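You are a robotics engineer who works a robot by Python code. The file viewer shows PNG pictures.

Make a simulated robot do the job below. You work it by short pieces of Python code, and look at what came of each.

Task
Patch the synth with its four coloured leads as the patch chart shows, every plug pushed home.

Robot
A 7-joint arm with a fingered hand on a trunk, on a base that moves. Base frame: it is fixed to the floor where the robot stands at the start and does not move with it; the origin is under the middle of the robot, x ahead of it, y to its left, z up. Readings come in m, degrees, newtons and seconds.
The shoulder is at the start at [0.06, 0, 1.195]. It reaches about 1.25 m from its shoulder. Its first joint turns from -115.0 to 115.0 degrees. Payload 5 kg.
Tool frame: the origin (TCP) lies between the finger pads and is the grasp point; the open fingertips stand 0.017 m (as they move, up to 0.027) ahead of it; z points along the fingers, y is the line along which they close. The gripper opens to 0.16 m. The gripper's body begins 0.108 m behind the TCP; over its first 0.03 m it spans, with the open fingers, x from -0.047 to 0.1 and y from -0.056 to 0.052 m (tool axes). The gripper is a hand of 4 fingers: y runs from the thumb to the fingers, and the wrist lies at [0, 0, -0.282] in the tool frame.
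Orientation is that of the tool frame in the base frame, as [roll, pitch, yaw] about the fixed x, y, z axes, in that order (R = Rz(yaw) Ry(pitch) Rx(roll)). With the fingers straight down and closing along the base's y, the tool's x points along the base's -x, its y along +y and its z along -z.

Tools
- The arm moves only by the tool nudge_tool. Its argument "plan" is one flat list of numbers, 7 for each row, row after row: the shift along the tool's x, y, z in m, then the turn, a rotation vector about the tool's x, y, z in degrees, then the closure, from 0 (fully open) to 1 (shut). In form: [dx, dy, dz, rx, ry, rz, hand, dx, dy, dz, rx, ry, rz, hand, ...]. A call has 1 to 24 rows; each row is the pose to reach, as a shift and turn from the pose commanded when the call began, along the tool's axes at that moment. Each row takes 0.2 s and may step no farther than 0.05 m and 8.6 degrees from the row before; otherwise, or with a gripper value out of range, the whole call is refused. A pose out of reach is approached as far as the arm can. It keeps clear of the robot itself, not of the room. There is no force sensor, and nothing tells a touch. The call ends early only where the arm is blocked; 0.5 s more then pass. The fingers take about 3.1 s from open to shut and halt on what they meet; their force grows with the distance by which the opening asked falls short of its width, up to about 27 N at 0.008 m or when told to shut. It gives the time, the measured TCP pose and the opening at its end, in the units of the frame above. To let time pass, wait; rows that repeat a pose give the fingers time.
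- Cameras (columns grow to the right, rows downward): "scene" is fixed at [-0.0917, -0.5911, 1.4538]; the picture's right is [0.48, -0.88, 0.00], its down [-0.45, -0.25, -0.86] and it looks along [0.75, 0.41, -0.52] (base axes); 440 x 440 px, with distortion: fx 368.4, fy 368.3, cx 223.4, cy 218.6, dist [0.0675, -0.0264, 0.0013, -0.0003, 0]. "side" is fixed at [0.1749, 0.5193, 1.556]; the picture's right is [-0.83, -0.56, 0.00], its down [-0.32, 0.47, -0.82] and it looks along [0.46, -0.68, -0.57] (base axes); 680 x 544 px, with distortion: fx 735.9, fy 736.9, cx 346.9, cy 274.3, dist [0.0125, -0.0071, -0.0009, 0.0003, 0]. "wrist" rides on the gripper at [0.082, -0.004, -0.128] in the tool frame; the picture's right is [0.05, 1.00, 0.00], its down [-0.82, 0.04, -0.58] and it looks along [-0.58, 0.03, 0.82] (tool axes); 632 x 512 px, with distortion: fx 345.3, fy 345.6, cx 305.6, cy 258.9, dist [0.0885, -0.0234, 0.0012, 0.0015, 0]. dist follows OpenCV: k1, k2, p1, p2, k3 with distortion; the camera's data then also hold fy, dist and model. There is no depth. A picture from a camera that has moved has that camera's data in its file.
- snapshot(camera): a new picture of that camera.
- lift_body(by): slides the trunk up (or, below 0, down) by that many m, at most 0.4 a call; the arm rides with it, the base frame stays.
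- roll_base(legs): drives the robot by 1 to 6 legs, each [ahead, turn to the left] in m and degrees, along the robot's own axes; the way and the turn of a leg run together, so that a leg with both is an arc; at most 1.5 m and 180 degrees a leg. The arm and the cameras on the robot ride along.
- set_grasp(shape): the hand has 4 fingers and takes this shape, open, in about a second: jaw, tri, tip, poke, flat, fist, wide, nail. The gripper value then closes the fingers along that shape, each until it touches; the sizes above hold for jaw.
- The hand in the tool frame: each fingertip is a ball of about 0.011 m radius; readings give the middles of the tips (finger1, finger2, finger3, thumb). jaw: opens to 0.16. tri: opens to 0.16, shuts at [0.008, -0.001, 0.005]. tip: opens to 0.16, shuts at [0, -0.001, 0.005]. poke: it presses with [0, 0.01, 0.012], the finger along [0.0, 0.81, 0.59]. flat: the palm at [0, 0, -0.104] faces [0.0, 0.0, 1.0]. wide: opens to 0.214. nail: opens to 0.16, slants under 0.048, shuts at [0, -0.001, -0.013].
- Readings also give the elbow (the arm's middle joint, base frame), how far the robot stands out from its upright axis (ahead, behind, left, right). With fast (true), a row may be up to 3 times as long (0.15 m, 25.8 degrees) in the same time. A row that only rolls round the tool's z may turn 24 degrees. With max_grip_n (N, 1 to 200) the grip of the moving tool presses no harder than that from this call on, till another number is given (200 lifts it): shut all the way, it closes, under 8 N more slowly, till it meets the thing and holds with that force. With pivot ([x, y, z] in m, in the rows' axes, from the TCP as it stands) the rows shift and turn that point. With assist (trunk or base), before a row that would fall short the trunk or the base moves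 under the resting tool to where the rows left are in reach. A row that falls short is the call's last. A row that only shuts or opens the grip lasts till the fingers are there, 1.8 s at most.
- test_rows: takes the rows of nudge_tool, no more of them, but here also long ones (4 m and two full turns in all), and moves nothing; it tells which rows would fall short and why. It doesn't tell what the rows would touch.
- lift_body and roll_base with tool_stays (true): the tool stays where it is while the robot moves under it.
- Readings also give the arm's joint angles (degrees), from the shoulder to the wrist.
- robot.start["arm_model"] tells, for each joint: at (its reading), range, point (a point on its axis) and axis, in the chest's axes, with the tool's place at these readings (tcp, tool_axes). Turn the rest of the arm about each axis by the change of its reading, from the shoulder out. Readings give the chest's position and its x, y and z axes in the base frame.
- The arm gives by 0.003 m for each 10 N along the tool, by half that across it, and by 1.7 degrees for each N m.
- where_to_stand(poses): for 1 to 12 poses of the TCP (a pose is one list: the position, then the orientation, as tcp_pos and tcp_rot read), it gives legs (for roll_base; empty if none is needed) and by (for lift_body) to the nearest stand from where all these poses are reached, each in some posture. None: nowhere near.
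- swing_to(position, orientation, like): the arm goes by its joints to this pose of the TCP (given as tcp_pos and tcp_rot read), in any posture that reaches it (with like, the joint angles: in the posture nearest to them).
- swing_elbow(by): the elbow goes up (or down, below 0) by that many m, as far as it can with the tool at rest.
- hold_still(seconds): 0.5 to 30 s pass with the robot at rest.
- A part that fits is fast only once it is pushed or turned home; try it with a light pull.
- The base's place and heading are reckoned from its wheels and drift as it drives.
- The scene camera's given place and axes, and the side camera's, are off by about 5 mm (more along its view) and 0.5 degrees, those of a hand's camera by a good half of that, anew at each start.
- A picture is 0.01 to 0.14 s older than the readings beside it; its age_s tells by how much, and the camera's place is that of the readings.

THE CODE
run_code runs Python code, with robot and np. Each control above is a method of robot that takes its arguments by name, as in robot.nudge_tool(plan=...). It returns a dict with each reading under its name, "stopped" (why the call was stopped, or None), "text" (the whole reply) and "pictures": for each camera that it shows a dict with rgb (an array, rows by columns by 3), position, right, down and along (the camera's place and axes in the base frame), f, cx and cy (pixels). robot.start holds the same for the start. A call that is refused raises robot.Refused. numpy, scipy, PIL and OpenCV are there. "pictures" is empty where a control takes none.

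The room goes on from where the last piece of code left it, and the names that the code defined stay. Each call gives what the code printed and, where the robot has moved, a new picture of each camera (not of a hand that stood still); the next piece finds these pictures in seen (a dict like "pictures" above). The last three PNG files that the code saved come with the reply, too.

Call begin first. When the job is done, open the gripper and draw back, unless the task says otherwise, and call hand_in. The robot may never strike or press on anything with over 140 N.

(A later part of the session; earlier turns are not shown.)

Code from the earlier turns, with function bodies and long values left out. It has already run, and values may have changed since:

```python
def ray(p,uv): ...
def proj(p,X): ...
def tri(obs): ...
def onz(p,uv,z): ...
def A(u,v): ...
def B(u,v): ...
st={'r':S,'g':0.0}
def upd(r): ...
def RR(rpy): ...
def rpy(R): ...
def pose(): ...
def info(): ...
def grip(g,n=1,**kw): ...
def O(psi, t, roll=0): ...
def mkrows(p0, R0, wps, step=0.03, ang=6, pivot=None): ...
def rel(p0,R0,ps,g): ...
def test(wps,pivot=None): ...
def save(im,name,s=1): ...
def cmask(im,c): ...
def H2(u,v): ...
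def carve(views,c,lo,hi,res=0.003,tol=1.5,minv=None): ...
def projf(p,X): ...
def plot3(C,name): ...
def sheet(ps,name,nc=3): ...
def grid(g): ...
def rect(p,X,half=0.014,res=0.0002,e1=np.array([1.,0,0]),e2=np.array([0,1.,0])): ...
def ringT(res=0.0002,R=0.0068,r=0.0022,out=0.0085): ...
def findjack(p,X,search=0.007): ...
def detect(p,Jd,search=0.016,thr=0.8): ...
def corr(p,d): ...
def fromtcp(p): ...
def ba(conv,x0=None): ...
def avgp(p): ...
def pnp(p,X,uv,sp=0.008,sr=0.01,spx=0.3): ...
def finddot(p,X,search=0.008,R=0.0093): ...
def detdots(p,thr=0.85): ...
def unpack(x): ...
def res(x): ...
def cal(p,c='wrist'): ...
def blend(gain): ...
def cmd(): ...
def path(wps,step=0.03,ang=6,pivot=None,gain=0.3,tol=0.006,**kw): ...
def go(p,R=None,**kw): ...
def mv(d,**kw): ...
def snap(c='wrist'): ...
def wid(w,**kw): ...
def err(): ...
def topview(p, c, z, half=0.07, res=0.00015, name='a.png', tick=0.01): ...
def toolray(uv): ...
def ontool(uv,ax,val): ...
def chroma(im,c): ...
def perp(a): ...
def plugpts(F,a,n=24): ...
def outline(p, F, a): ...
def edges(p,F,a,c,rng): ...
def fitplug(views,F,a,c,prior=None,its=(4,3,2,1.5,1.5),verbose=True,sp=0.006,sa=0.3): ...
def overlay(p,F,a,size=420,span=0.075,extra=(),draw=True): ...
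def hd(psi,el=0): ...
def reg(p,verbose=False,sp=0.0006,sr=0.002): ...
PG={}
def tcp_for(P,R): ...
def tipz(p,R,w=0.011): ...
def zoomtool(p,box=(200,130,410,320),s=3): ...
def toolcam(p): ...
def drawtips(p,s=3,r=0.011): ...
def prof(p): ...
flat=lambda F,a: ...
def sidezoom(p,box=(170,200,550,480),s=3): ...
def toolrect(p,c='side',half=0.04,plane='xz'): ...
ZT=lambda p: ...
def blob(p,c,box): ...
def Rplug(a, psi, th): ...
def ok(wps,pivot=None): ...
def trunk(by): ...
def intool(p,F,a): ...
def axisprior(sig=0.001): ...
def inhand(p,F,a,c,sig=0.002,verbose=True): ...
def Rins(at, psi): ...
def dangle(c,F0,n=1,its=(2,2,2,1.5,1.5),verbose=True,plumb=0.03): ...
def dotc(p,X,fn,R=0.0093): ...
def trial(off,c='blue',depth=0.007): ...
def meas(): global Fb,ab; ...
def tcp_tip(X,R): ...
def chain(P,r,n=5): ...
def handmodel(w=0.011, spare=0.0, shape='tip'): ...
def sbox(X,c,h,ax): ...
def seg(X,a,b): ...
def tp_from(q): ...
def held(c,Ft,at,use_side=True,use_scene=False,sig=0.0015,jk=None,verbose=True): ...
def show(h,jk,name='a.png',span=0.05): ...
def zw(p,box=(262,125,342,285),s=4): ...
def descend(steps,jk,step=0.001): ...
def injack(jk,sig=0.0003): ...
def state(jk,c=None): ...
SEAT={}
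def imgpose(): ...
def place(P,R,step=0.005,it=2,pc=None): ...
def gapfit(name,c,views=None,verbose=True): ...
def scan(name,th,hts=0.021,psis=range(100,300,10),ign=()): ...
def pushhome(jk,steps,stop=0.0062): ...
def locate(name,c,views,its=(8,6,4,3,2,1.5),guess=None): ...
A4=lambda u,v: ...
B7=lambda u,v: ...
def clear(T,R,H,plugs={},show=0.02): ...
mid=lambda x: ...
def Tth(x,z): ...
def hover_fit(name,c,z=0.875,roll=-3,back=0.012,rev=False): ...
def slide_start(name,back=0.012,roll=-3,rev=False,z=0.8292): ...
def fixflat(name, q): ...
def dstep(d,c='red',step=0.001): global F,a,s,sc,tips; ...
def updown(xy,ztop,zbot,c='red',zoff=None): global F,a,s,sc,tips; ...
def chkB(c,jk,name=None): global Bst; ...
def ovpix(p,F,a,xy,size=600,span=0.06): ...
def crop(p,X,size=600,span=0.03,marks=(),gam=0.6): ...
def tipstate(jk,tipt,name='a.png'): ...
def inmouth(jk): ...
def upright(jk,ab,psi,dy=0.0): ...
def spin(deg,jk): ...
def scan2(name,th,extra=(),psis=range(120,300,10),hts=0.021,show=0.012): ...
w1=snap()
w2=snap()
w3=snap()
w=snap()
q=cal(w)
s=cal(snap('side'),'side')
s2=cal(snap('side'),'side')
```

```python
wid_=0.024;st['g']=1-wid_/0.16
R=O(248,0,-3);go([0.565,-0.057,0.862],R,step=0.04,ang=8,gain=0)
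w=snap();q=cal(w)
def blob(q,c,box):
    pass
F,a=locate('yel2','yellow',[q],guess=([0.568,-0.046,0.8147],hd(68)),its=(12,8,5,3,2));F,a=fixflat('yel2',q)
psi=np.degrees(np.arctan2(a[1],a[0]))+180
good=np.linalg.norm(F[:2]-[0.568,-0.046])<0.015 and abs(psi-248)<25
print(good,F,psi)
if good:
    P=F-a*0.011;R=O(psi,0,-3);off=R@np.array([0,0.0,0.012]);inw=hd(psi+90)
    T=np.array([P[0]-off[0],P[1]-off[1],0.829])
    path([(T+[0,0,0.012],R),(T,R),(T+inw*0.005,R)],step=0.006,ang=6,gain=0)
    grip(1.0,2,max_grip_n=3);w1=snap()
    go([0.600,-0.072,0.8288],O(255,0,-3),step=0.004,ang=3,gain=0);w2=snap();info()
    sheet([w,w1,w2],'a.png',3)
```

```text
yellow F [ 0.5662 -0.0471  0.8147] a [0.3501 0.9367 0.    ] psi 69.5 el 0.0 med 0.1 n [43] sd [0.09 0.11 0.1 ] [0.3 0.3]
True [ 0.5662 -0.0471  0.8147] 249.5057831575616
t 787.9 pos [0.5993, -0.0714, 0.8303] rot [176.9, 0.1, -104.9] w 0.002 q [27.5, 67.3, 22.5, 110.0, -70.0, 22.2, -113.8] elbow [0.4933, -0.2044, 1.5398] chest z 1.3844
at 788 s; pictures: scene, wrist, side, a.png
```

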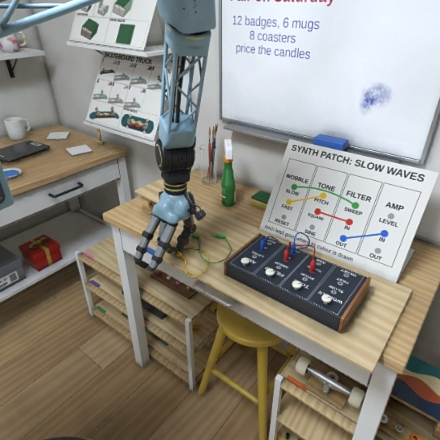

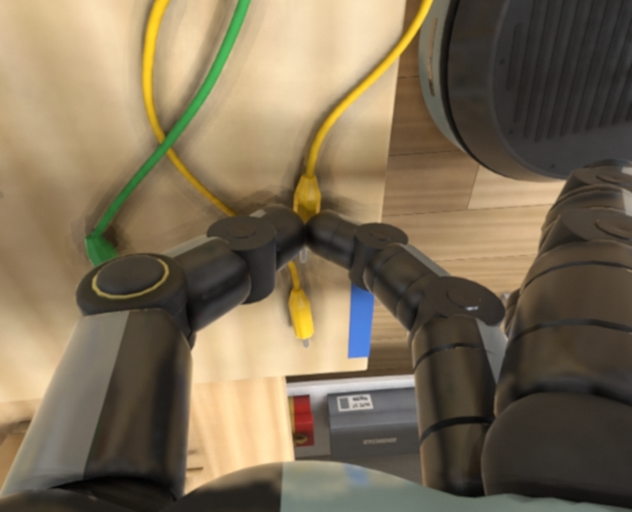

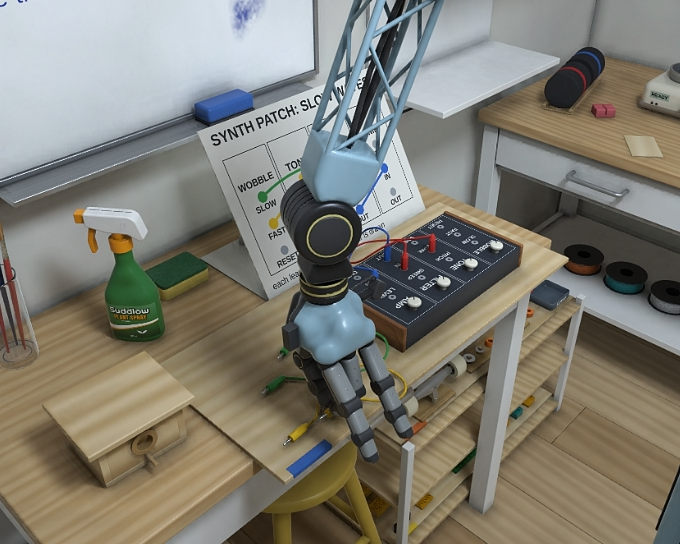

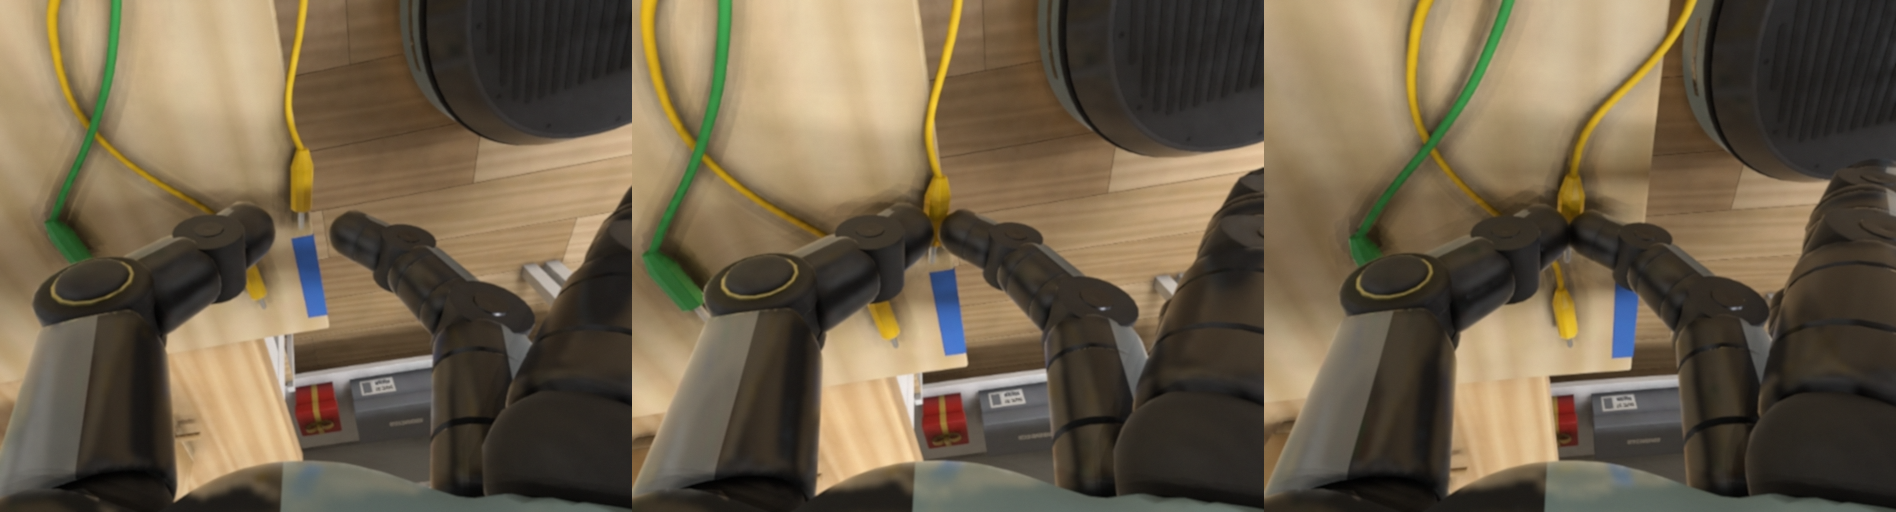

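```python
PG['green2']=(np.array([0.699,-0.052,0.8147]),hd(86))
print(clear(np.array([0.80,-0.065,0.829]),O(35,0,-3),handmodel(0.02,0),SEAT,0.03))
R85=O(86,0,-3)
print(ok([([0.63,-0.085,0.87],O(255,0,-3)),([0.66,-0.075,0.87],O(170,0,-3))]))
go([0.628,-0.085,0.8288],O(255,0,-3),step=0.004,gain=0);w0=snap()
wid(0.02);go(cmd()[0]+[0,0,0.045],step=0.02,gain=0)
path([([0.665,-0.075,0.875],O(170,0,-3)),([0.698,-0.064,0.868],R85)],step=0.03,ang=8.4,gain=0.3)
w=snap();q=cal(w);F,a=locate('green2','green',[q],its=(10,6,4,3,2));F,a=fixflat('green2',q)
good=np.linalg.norm(F[:2]-[0.699,-0.052])<0.02;print(good)
if good:
    T,psi=slide_start('green2',z=0.829);w1=snap()
    path([([0.73,-0.055,0.829],O(60,0,-3)),([0.805,-0.065,0.829],O(35,0,-3))],step=0.006,ang=4,gain=0);w2=snap();info()
    sheet([w0,w1,w2],'a.png',3)
s=cal(snap('side'),'side');topview(s,(0.68,-0.11),0.811,half=0.18,res=0.0004,name='b.png',tick=0.02)
```

```text
board:-1(thumb) house:46(thumb)
True
green F [ 0.699  -0.052   0.8147] a [0.0698 0.9976 0.    ] psi 86.0 el 0.0 med 0.0 n [0] sd [6.  6.  0.1] [17.1  2. ]
True
t 802.4 pos [0.6985, -0.0631, 0.8303] rot [177.3, 0.1, 86.0] w 0.0021 q [5.1, 66.0, -0.8, 99.9, 3.4, 11.4, -4.7] elbow [0.5318, -0.0438, 1.5487] chest z 1.3844
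t 807.6 pos [0.8042, -0.0645, 0.8296] rot [177.1, 0.4, 35.0] w 0.0021 q [-5.7, 72.9, -14.7, 80.6, 25.1, 27.9, 34.1] elbow [0.5501, 0.0381, 1.4923] chest z 1.3848
at 809 s; pictures: scene, wrist, side, a.png, b.png
```

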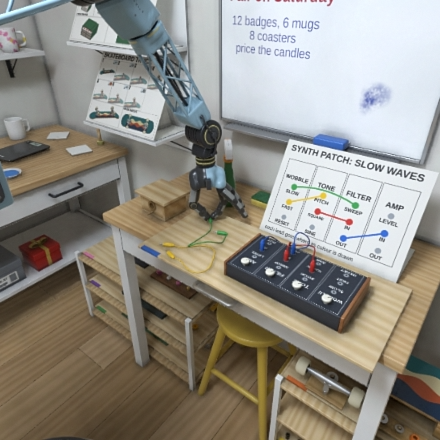

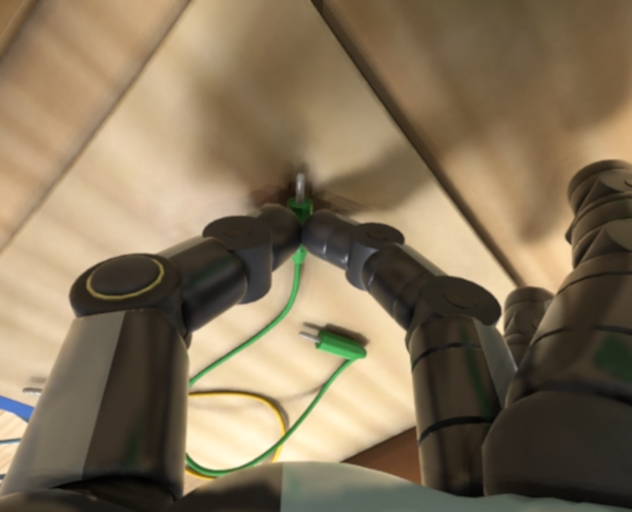

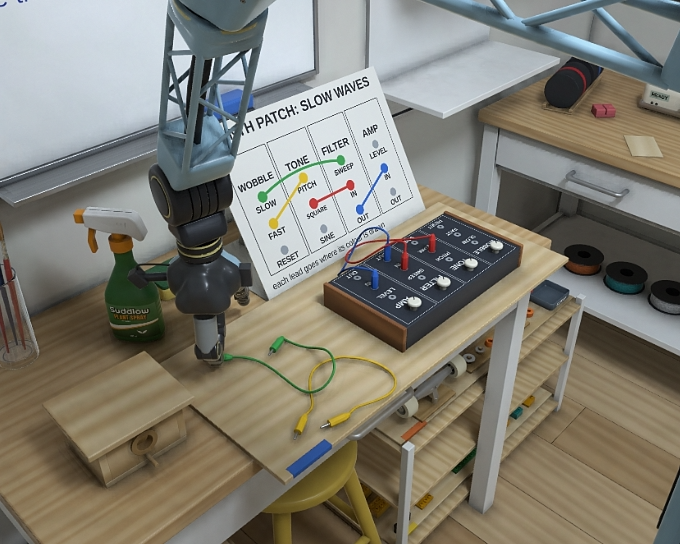

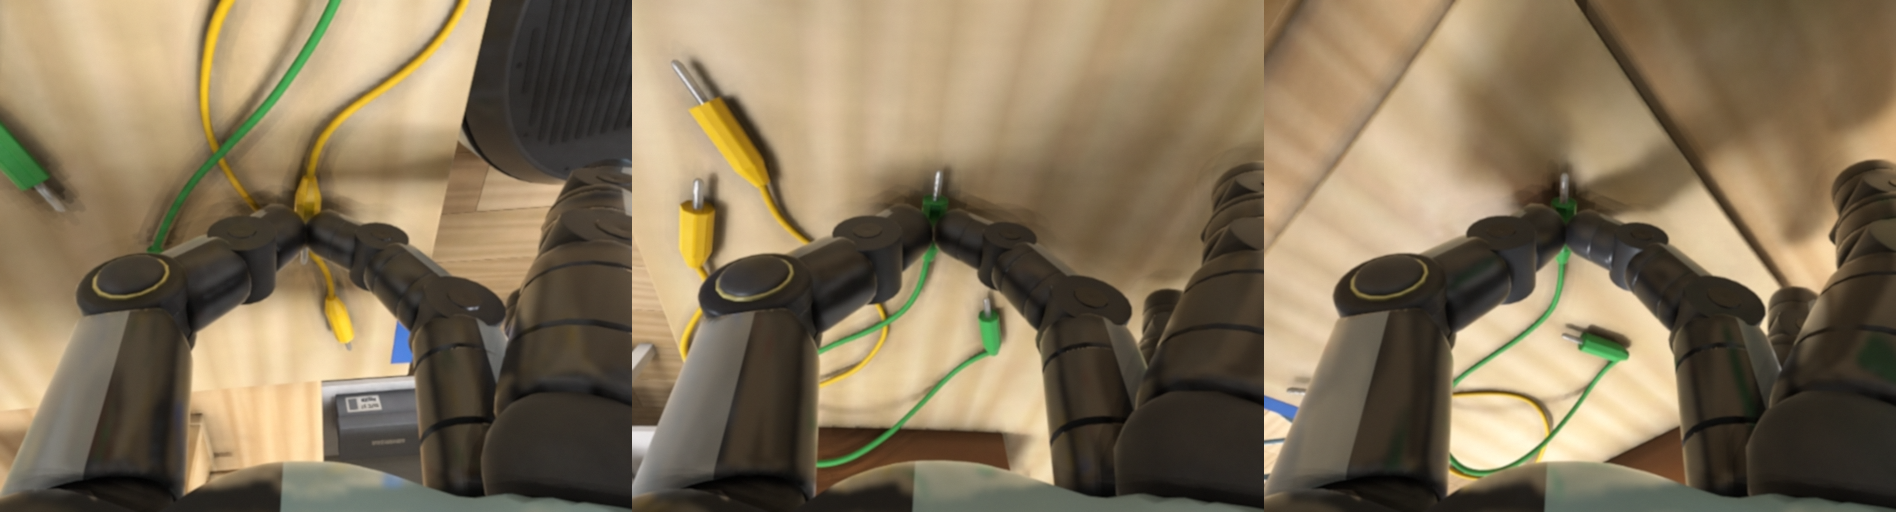

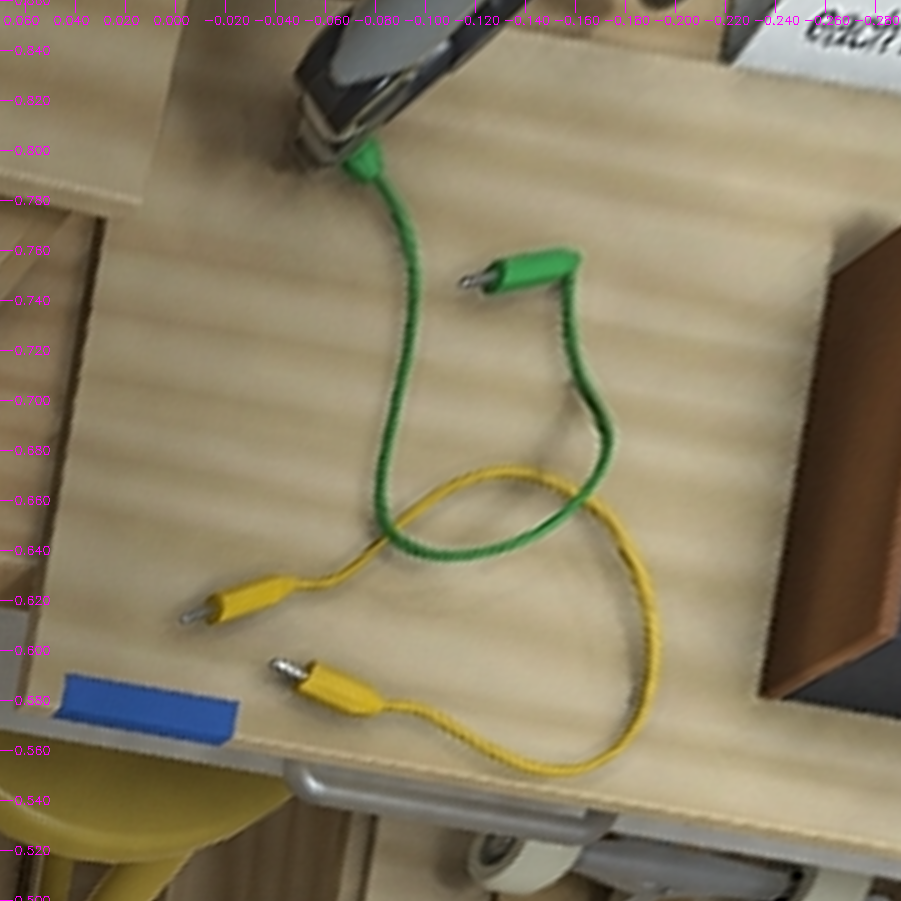

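```python
wid(0.02);go(cmd()[0]+[-0.01,-0.01,0.05],step=0.02)
PG['green1']=(np.array([0.747,-0.124,0.8147]),hd(100))
wp=[([0.77,-0.11,0.90],O(-25,0,-3)),([0.749,-0.136,0.875],O(-80,0,-3))]
good=ok(wp+[([0.749,-0.136,0.829],O(-80,0,-3)),([0.825,-0.16,0.829],O(-90,0,-3))]);print(good)
print(clear(np.array([0.825,-0.16,0.829]),O(-90,0,-3),handmodel(0.02,0),SEAT,0.03))
if good:
    path(wp,step=0.03,ang=8);w=snap();q=cal(w);locate('green1','green',[q],its=(8,6,4,3,2));print(fixflat('green1',q));info()
    save(overlay(q,*PG['green1'],600,0.12),'a.png')
```

```text
True
board:2(finger)
green F [ 0.7478 -0.124   0.8147] a [-0.1909  0.9816 -0.0003] psi 101.0 el -0.0 med 0.06 n [41] sd [0.11 0.11 0.1 ] [0.3 0.3]
(array([ 0.7478, -0.124 ,  0.8147]), array([-0.1909,  0.9816,  0.    ]))
t 816.7 pos [0.7501, -0.1357, 0.8744] rot [177.0, -0.1, -79.9] w 0.0194 q [-13.2, 72.9, -35.4, 88.0, 55.9, 41.2, 121.5] elbow [0.5392, 0.0887, 1.4953] chest z 1.3844
at 817 s; pictures: scene, wrist, side, a.png
```

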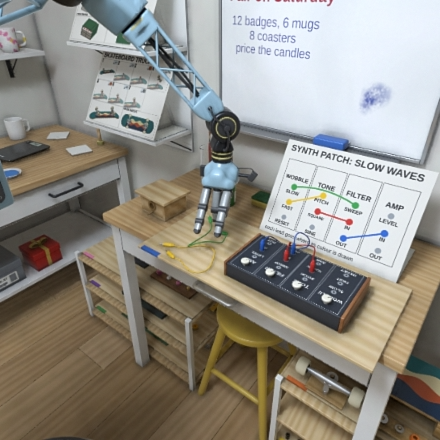

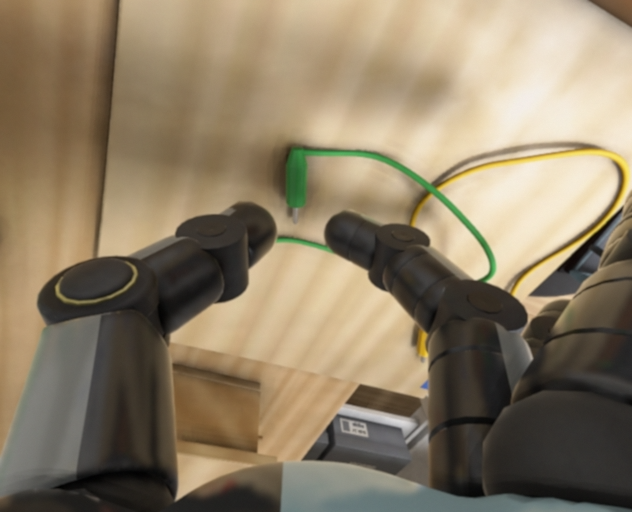

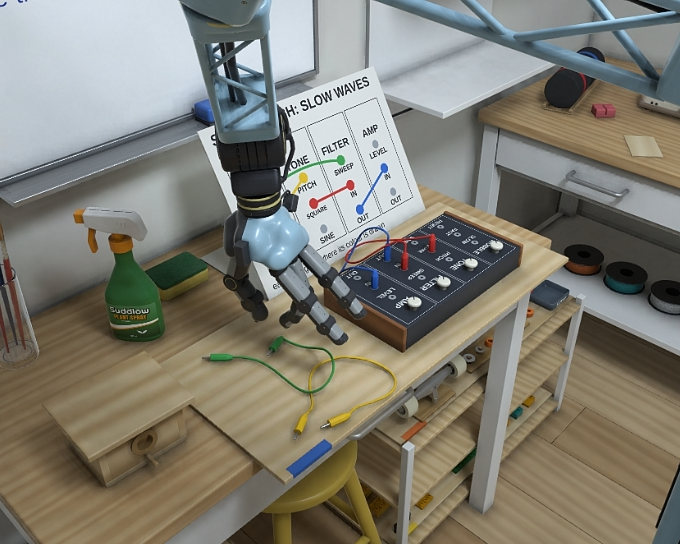

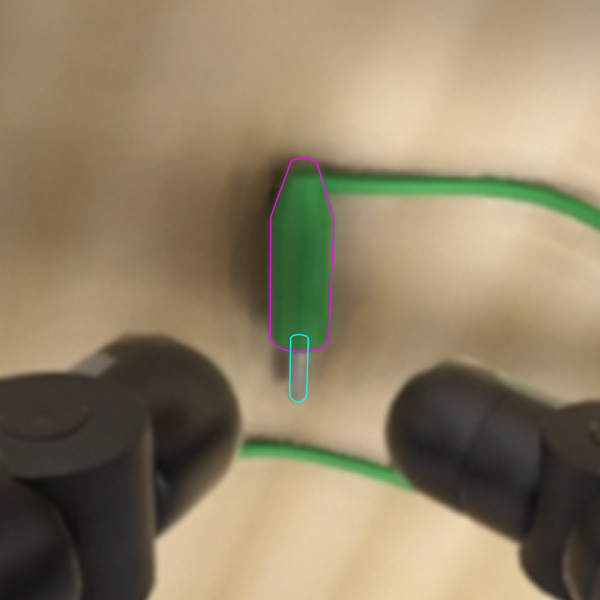

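```python
F,a=PG['green1'];psi=np.degrees(np.arctan2(a[1],a[0]))-180;P=F-a*0.012;R=O(psi,0,-3);off=R@np.array([0,0.0,0.012]);T=np.array([P[0]-off[0],P[1]-off[1],0.829])
go(T+[0,0,0.012],R);go(T,R,step=0.004,gain=0);grip(1.0,3,max_grip_n=3);w1=snap()
go([0.824,-0.165,0.829],O(-85,0,-3),step=0.005,gain=0);w2=snap();info()
wid(0.02);go(cmd()[0]+[-0.01,0,0.06],step=0.02)
wp=[([0.74,-0.13,0.93],O(-60,0,-3)),([0.66,-0.09,0.94],O(-90,0,-3))];path(wp)
s=cal(snap('side'),'side');topview(s,(0.70,-0.11),0.811,half=0.18,res=0.0004,name='b.png',tick=0.02);info()
```

```text
t 825.6 pos [0.8231, -0.1647, 0.8305] rot [176.7, 0.0, -84.8] w 0.0014 q [-9.0, 83.4, -38.3, 68.5, 54.3, 49.1, 133.7] elbow [0.5601, 0.0528, 1.4099] chest z 1.3864
t 831.4 pos [0.6604, -0.0894, 0.9415] rot [177.1, 0.0, -90.0] w 0.0195 q [-19.8, 61.7, -36.0, 107.0, 60.5, 36.5, 124.1] elbow [0.4976, 0.1309, 1.5896] chest z 1.3831
at 831 s; pictures: scene, wrist, side, b.png
```

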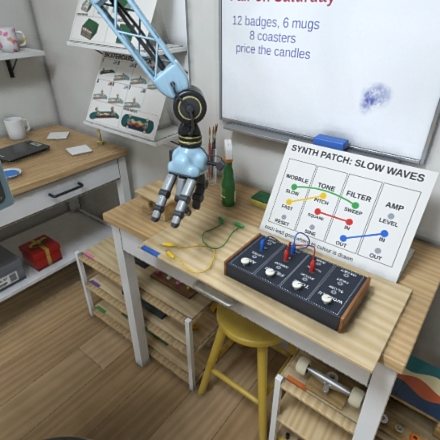

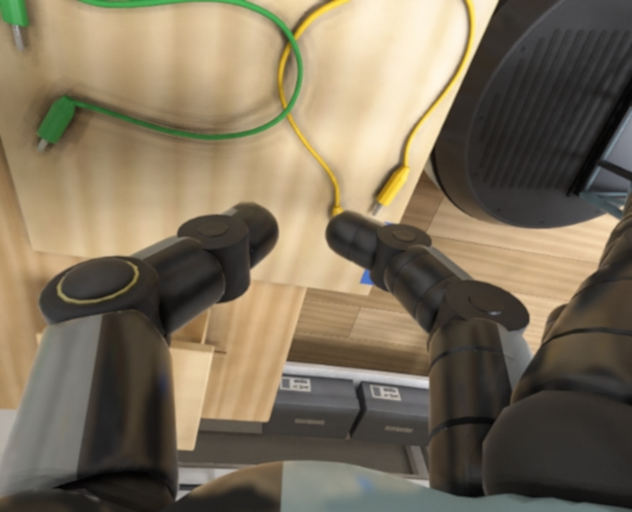

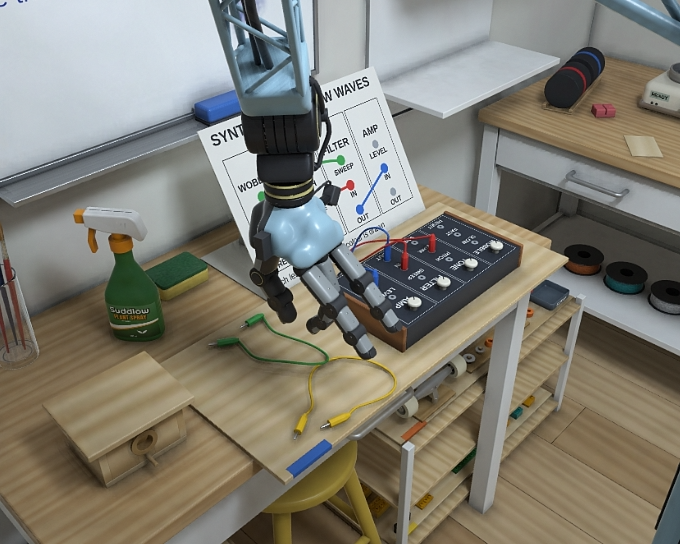

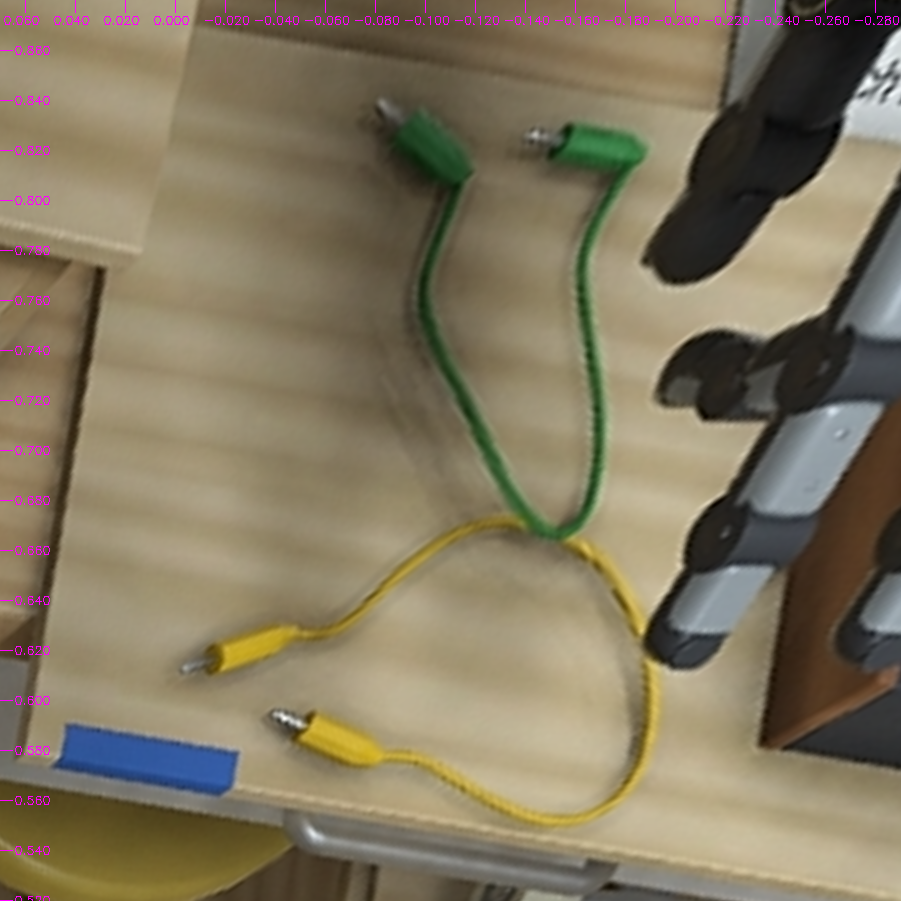

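```python
def loc2(name,c,its=(8,6,4,3,2,1.5)):
    for i in range(3):
        w=snap();q=cal(w);F0=PG[name][0].copy();F,a=locate(name,c,[q],its=its)
        if np.linalg.norm(F-F0)>1e-6: break
        print('no edges; mean',w['rgb'].mean())
    fixflat(name,q);return q
def nail_on():
    upd(robot.set_grasp(shape='nail'));st['g']=0;st['cmd']=pose();wid(0.045);wid(0.024)
def nail_pose(name,dpsi=0,back=0.014):
    F,a=PG[name];psi=np.degrees(np.arctan2(a[1],a[0]))+dpsi;P=F-a*back;R=O(psi,0,-3.5);T=P-R@np.array([0,-0.001,-0.007]);T[2]=0.808;return T,R,psi
nail_on()
PG['yel2']=(np.array([0.588,-0.048,0.8147]),hd(68))
T,R,psi=nail_pose('yel2',-180);print(ok([(T+[0,0,0.04],R),(T,R)]))
go(T+[0,0,0.04],R);q=loc2('yel2','yellow');info()
save(overlay(q,*PG['yel2'],600,0.12),'a.png')
```

```text
True
yellow F [ 0.5864 -0.0472  0.8147] a [ 0.4109  0.9117 -0.0005] psi 65.7 el -0.0 med 0.17 n [42] sd [0.12 0.11 0.1 ] [0.3 0.3]
t 838.5 pos [0.5802, -0.0587, 0.8474] rot [176.7, 0.0, -112.1] w 0.0237 q [-17.3, 67.0, -27.4, 113.7, 79.6, 27.1, 128.1] elbow [0.5187, 0.1211, 1.5431] chest z 1.3848
at 839 s; pictures: scene, wrist, side, a.png
```

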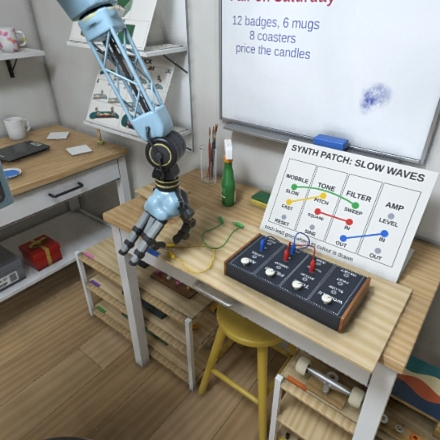

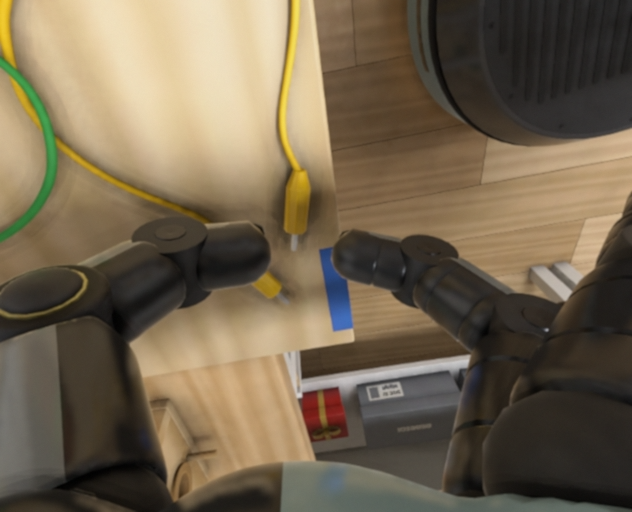

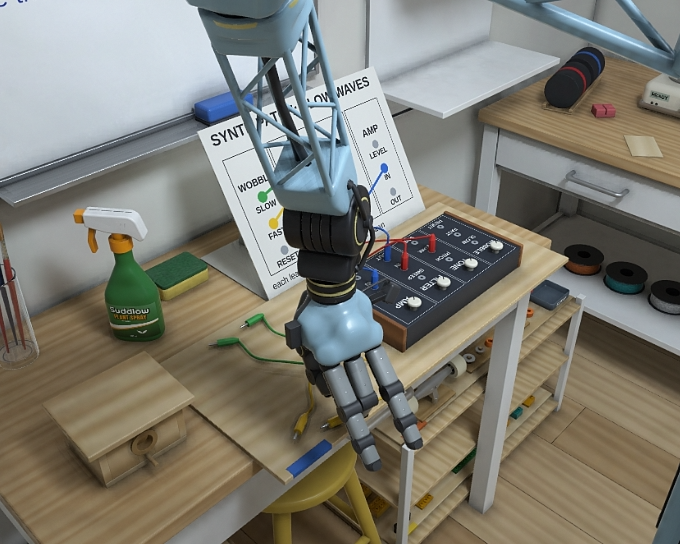

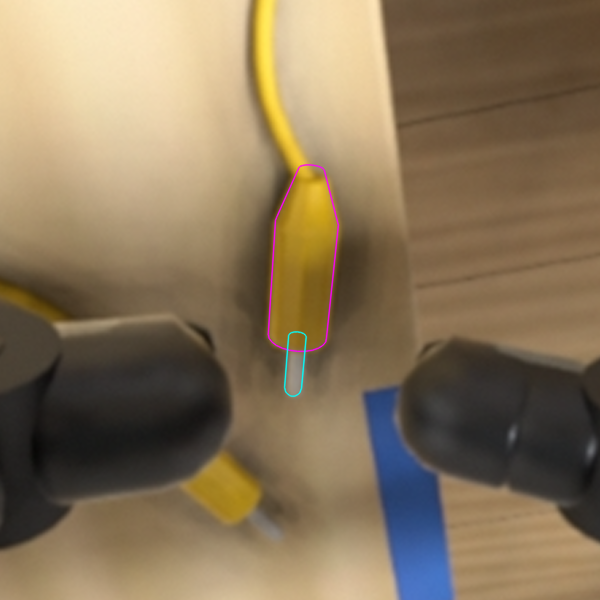

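```python
T,R,psi=nail_pose('yel2',-180)
go(T+[0,0,0.008],R,step=0.01);go(T,R,step=0.002,gain=0);w1=snap()
grip(0.975,4,max_grip_n=5);info();w2=snap()
mv([0.003,0,0.015],step=0.004,gain=0);info();w3=snap()
sheet([zoomtool(x) for x in(w1,w2,w3)],'a.png',3)
```

```text
t 843.4 pos [0.581, -0.0605, 0.8081] rot [176.6, -0.2, -114.3] w 0.0064 q [-15.7, 70.7, -25.4, 111.2, 83.1, 25.7, 127.4] elbow [0.5302, 0.1151, 1.5134] chest z 1.3828
t 844.6 pos [0.5814, -0.0602, 0.8227] rot [176.6, -0.2, -114.2] w 0.0064 q [-16.4, 69.3, -26.3, 112.0, 81.2, 26.4, 129.0] elbow [0.5238, 0.1172, 1.5225] chest z 1.3828
at 845 s; pictures: scene, wrist, side, a.png
```

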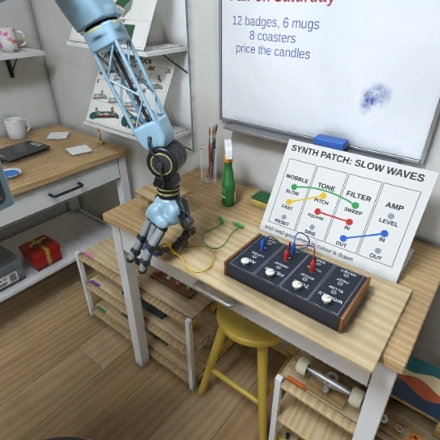

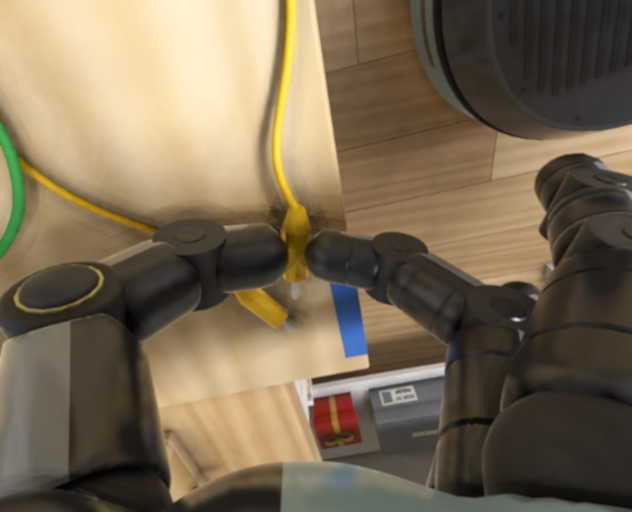

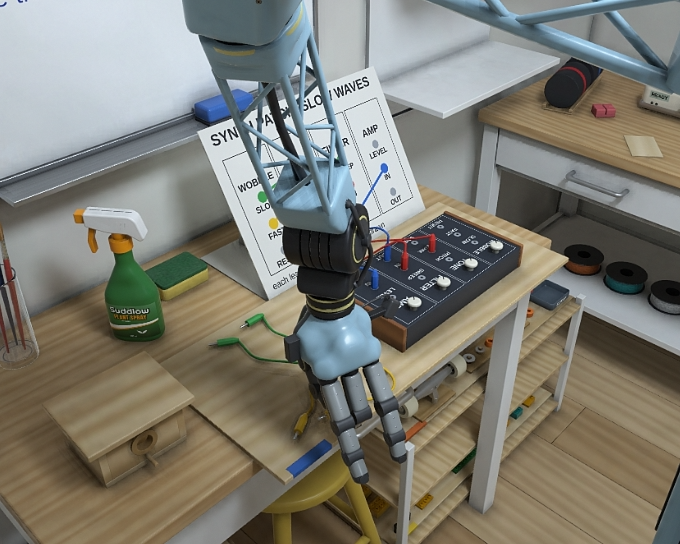

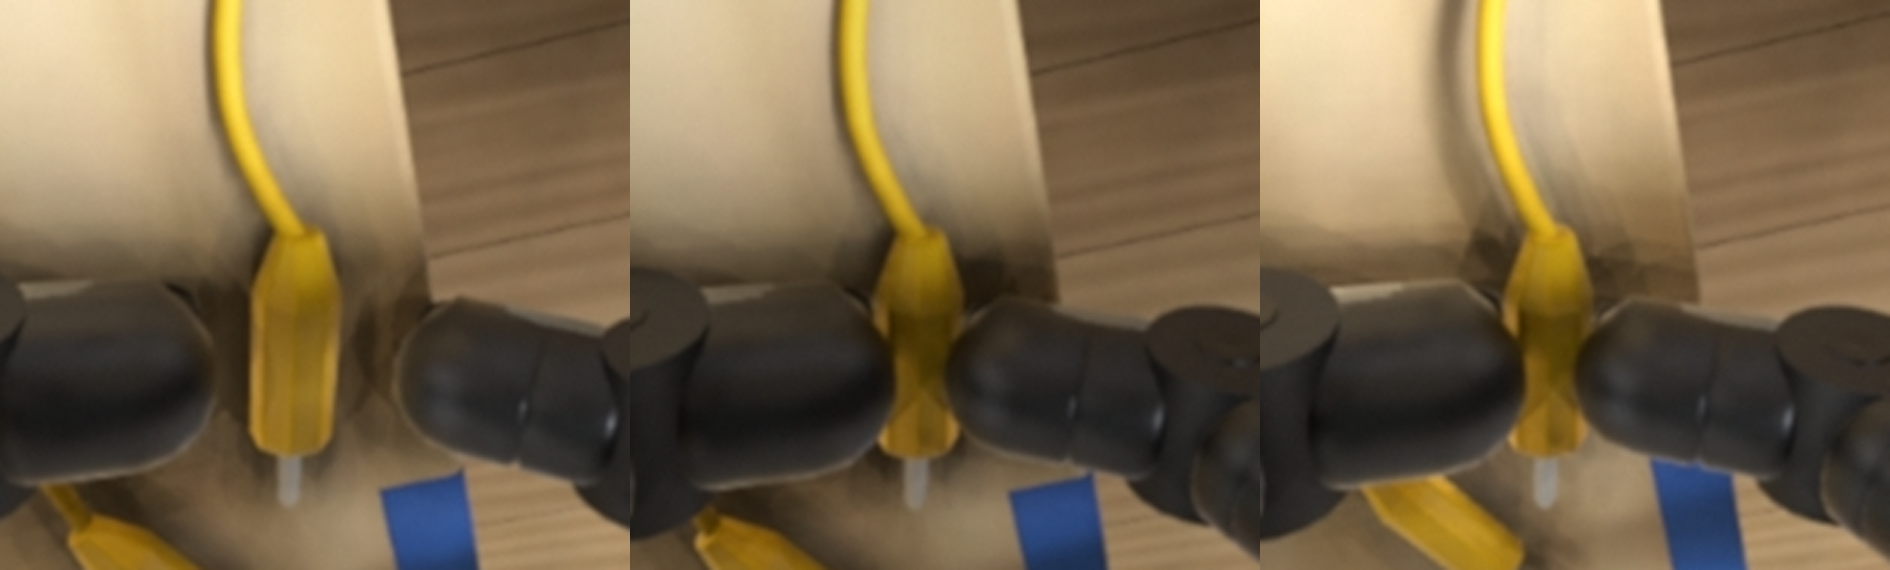

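```python
R=O(-110,0,-3.5);ims=[]
for p in([0.592,-0.065,0.86],[0.635,-0.07,0.885],[0.69,-0.065,0.88],[0.74,-0.05,0.865]):
    go(p,R,step=0.008,ang=3);s=snap('side');sc=snap('scene');ims.append(sidezoom(sc,(140,200,240,290),5));print(st['r']['gripper_width'])
sheet(ims,'a.png',4);info()
```

```text
0.0064
0.0063
0.0063
0.0063
t 852.3 pos [0.7397, -0.05, 0.864] rot [176.7, 0.1, -109.8] w 0.0063 q [-21.1, 74.0, -36.9, 90.7, 62.9, 42.5, 151.8] elbow [0.5263, 0.1503, 1.4912] chest z 1.3847
at 853 s; pictures: scene, wrist, side, a.png
```

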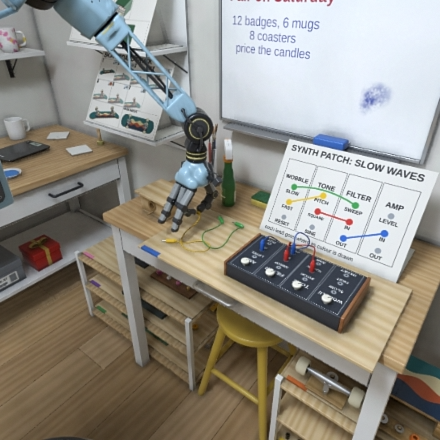

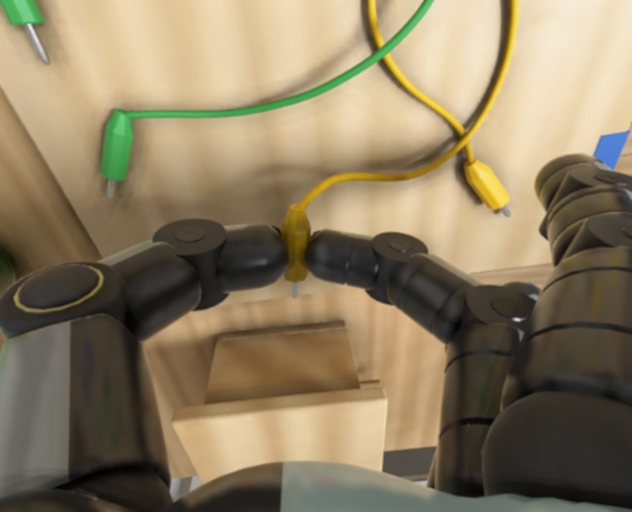

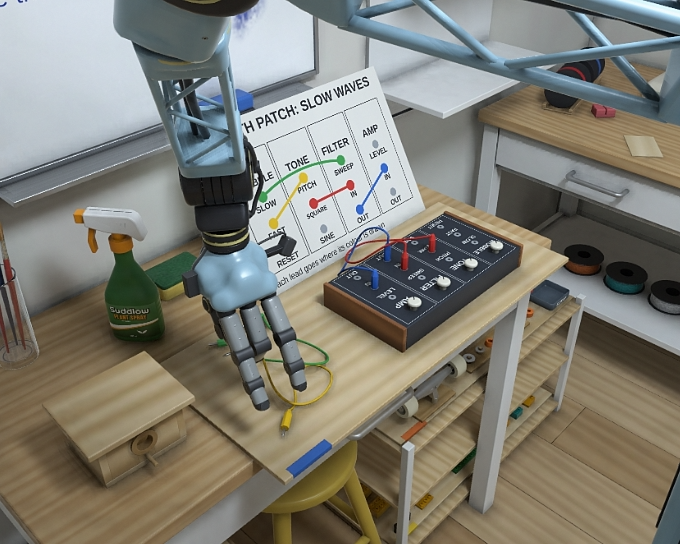

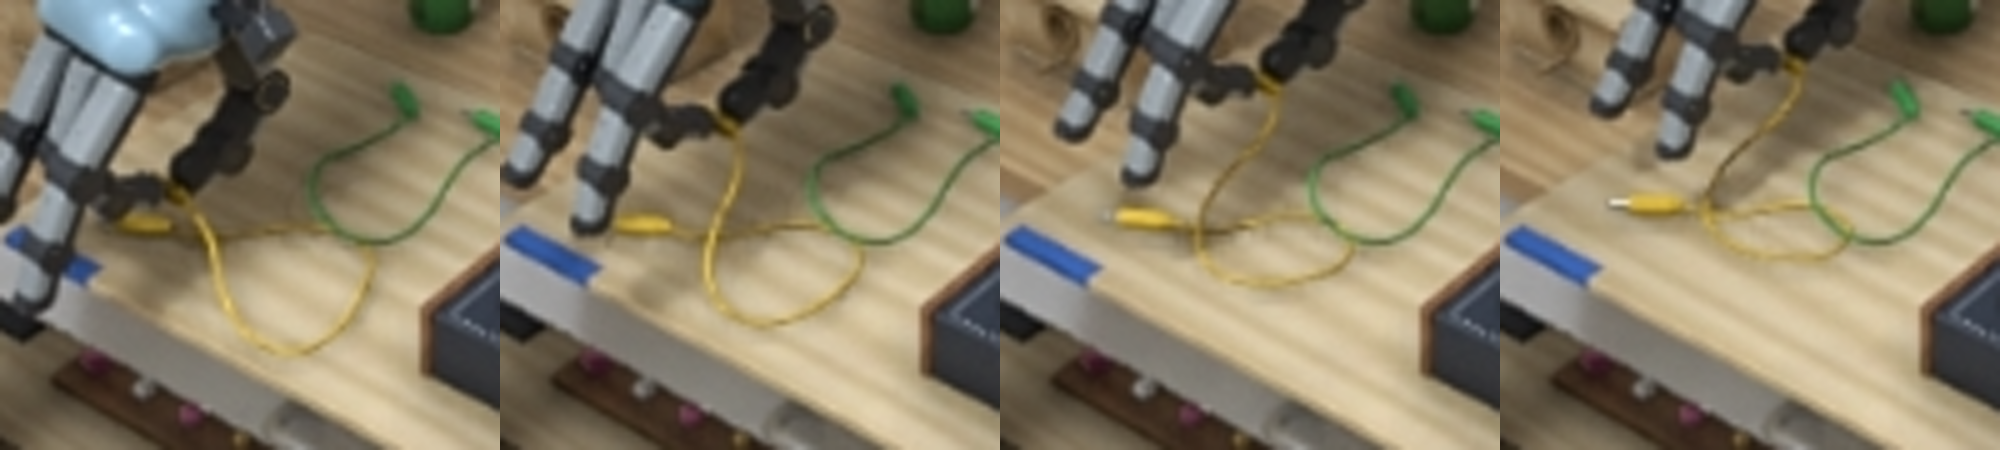

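```python
R=O(-100,0,-3.5);ims=[]
for p in([0.725,-0.04,0.92],[0.71,-0.035,0.98],[0.70,-0.03,1.04],[0.70,-0.03,1.08]):
    go(p,R,step=0.008,ang=3);sc=snap('scene');ims.append(sidezoom(sc,(130,130,250,280),4));print(st['r']['gripper_width'])
    if st['r']['gripper_width']<0.003: break
sheet(ims,'a.png',4);info()
```

```text
0.0063
0.0061
0.0042
0.0042
t 865.9 pos [0.7009, -0.0311, 1.08] rot [176.5, 0.1, -99.9] w 0.0042 q [-30.8, 53.7, -46.9, 104.3, 50.9, 50.1, 147.5] elbow [0.4372, 0.1877, 1.6564] chest z 1.3835
at 866 s; pictures: scene, wrist, side, a.png
```

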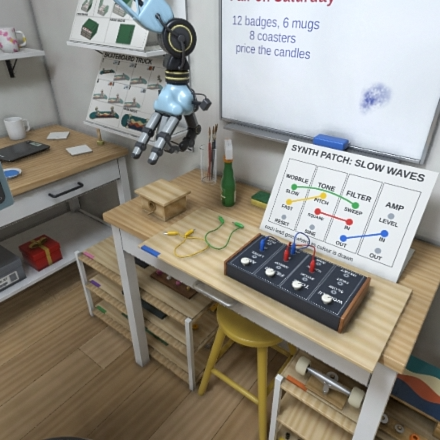

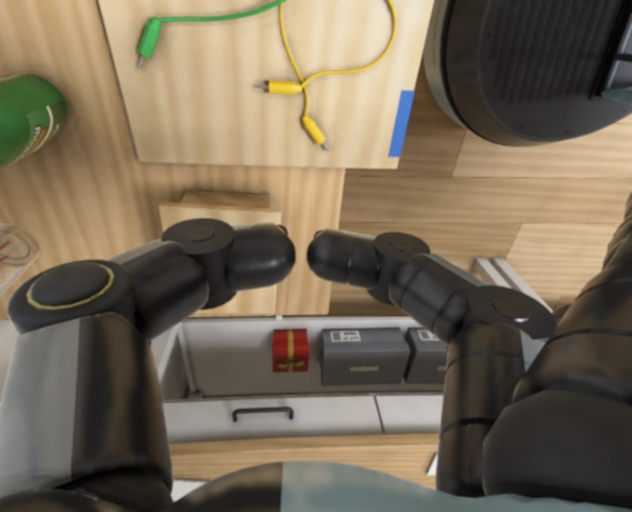

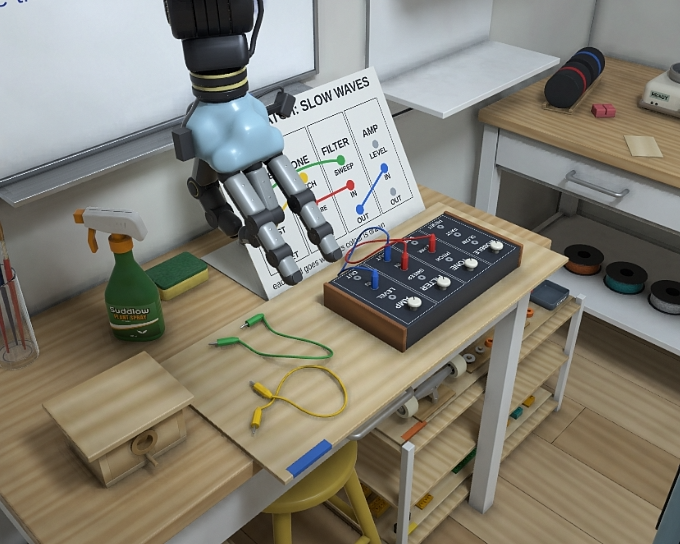

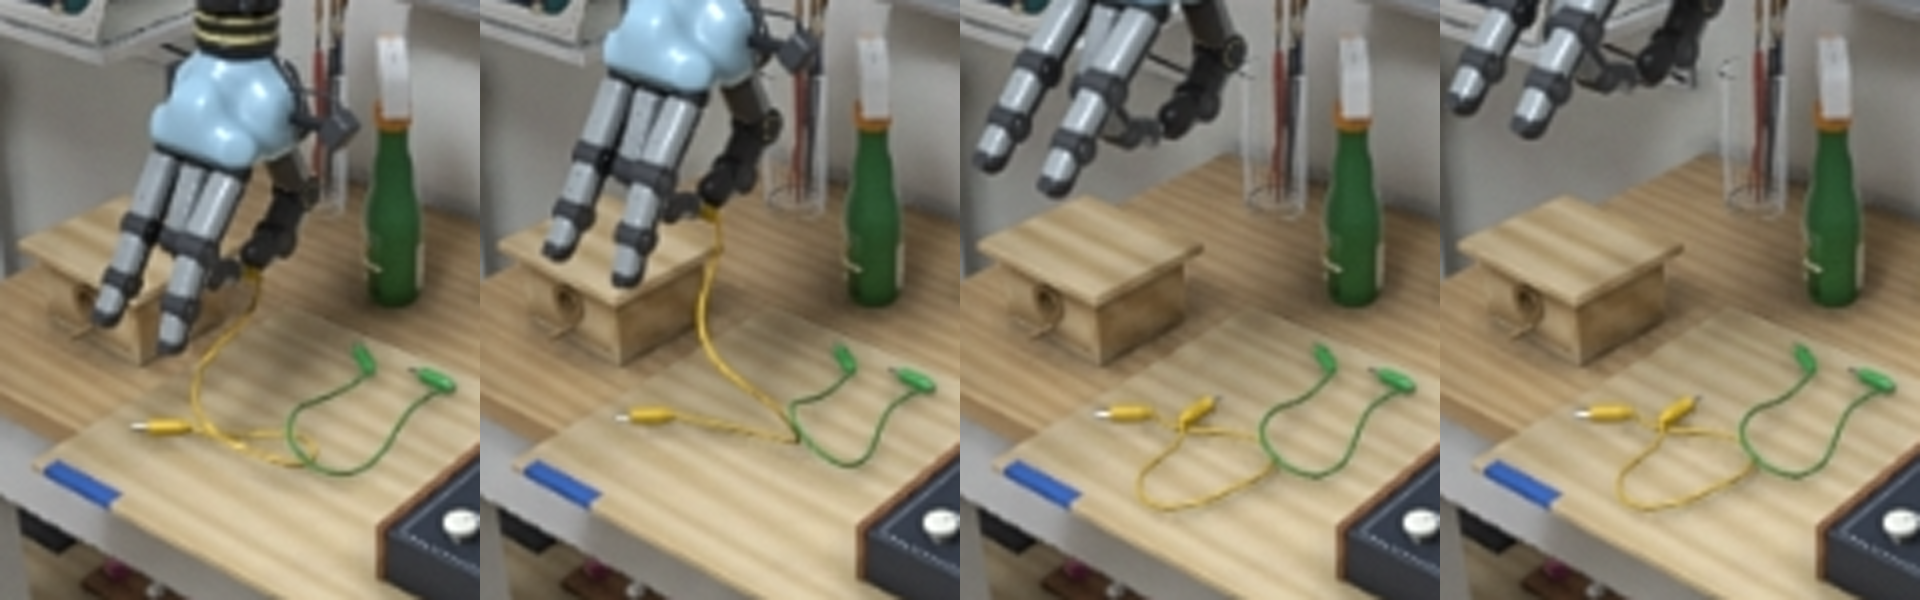

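```python
wid(0.024);go([0.70,-0.08,0.99],O(-100,0,-3.5));w=snap();q=cal(w);s=cal(snap('side'),'side')
sheet([topview(q,(0.71,-0.09),0.812,half=0.16,res=0.00036,name=None,tick=0.02),topview(s,(0.71,-0.09),0.812,half=0.16,res=0.00036,name=None,tick=0.02)],'a.png',2)
```

```text
at 868 s; pictures: scene, wrist, side, a.png
```

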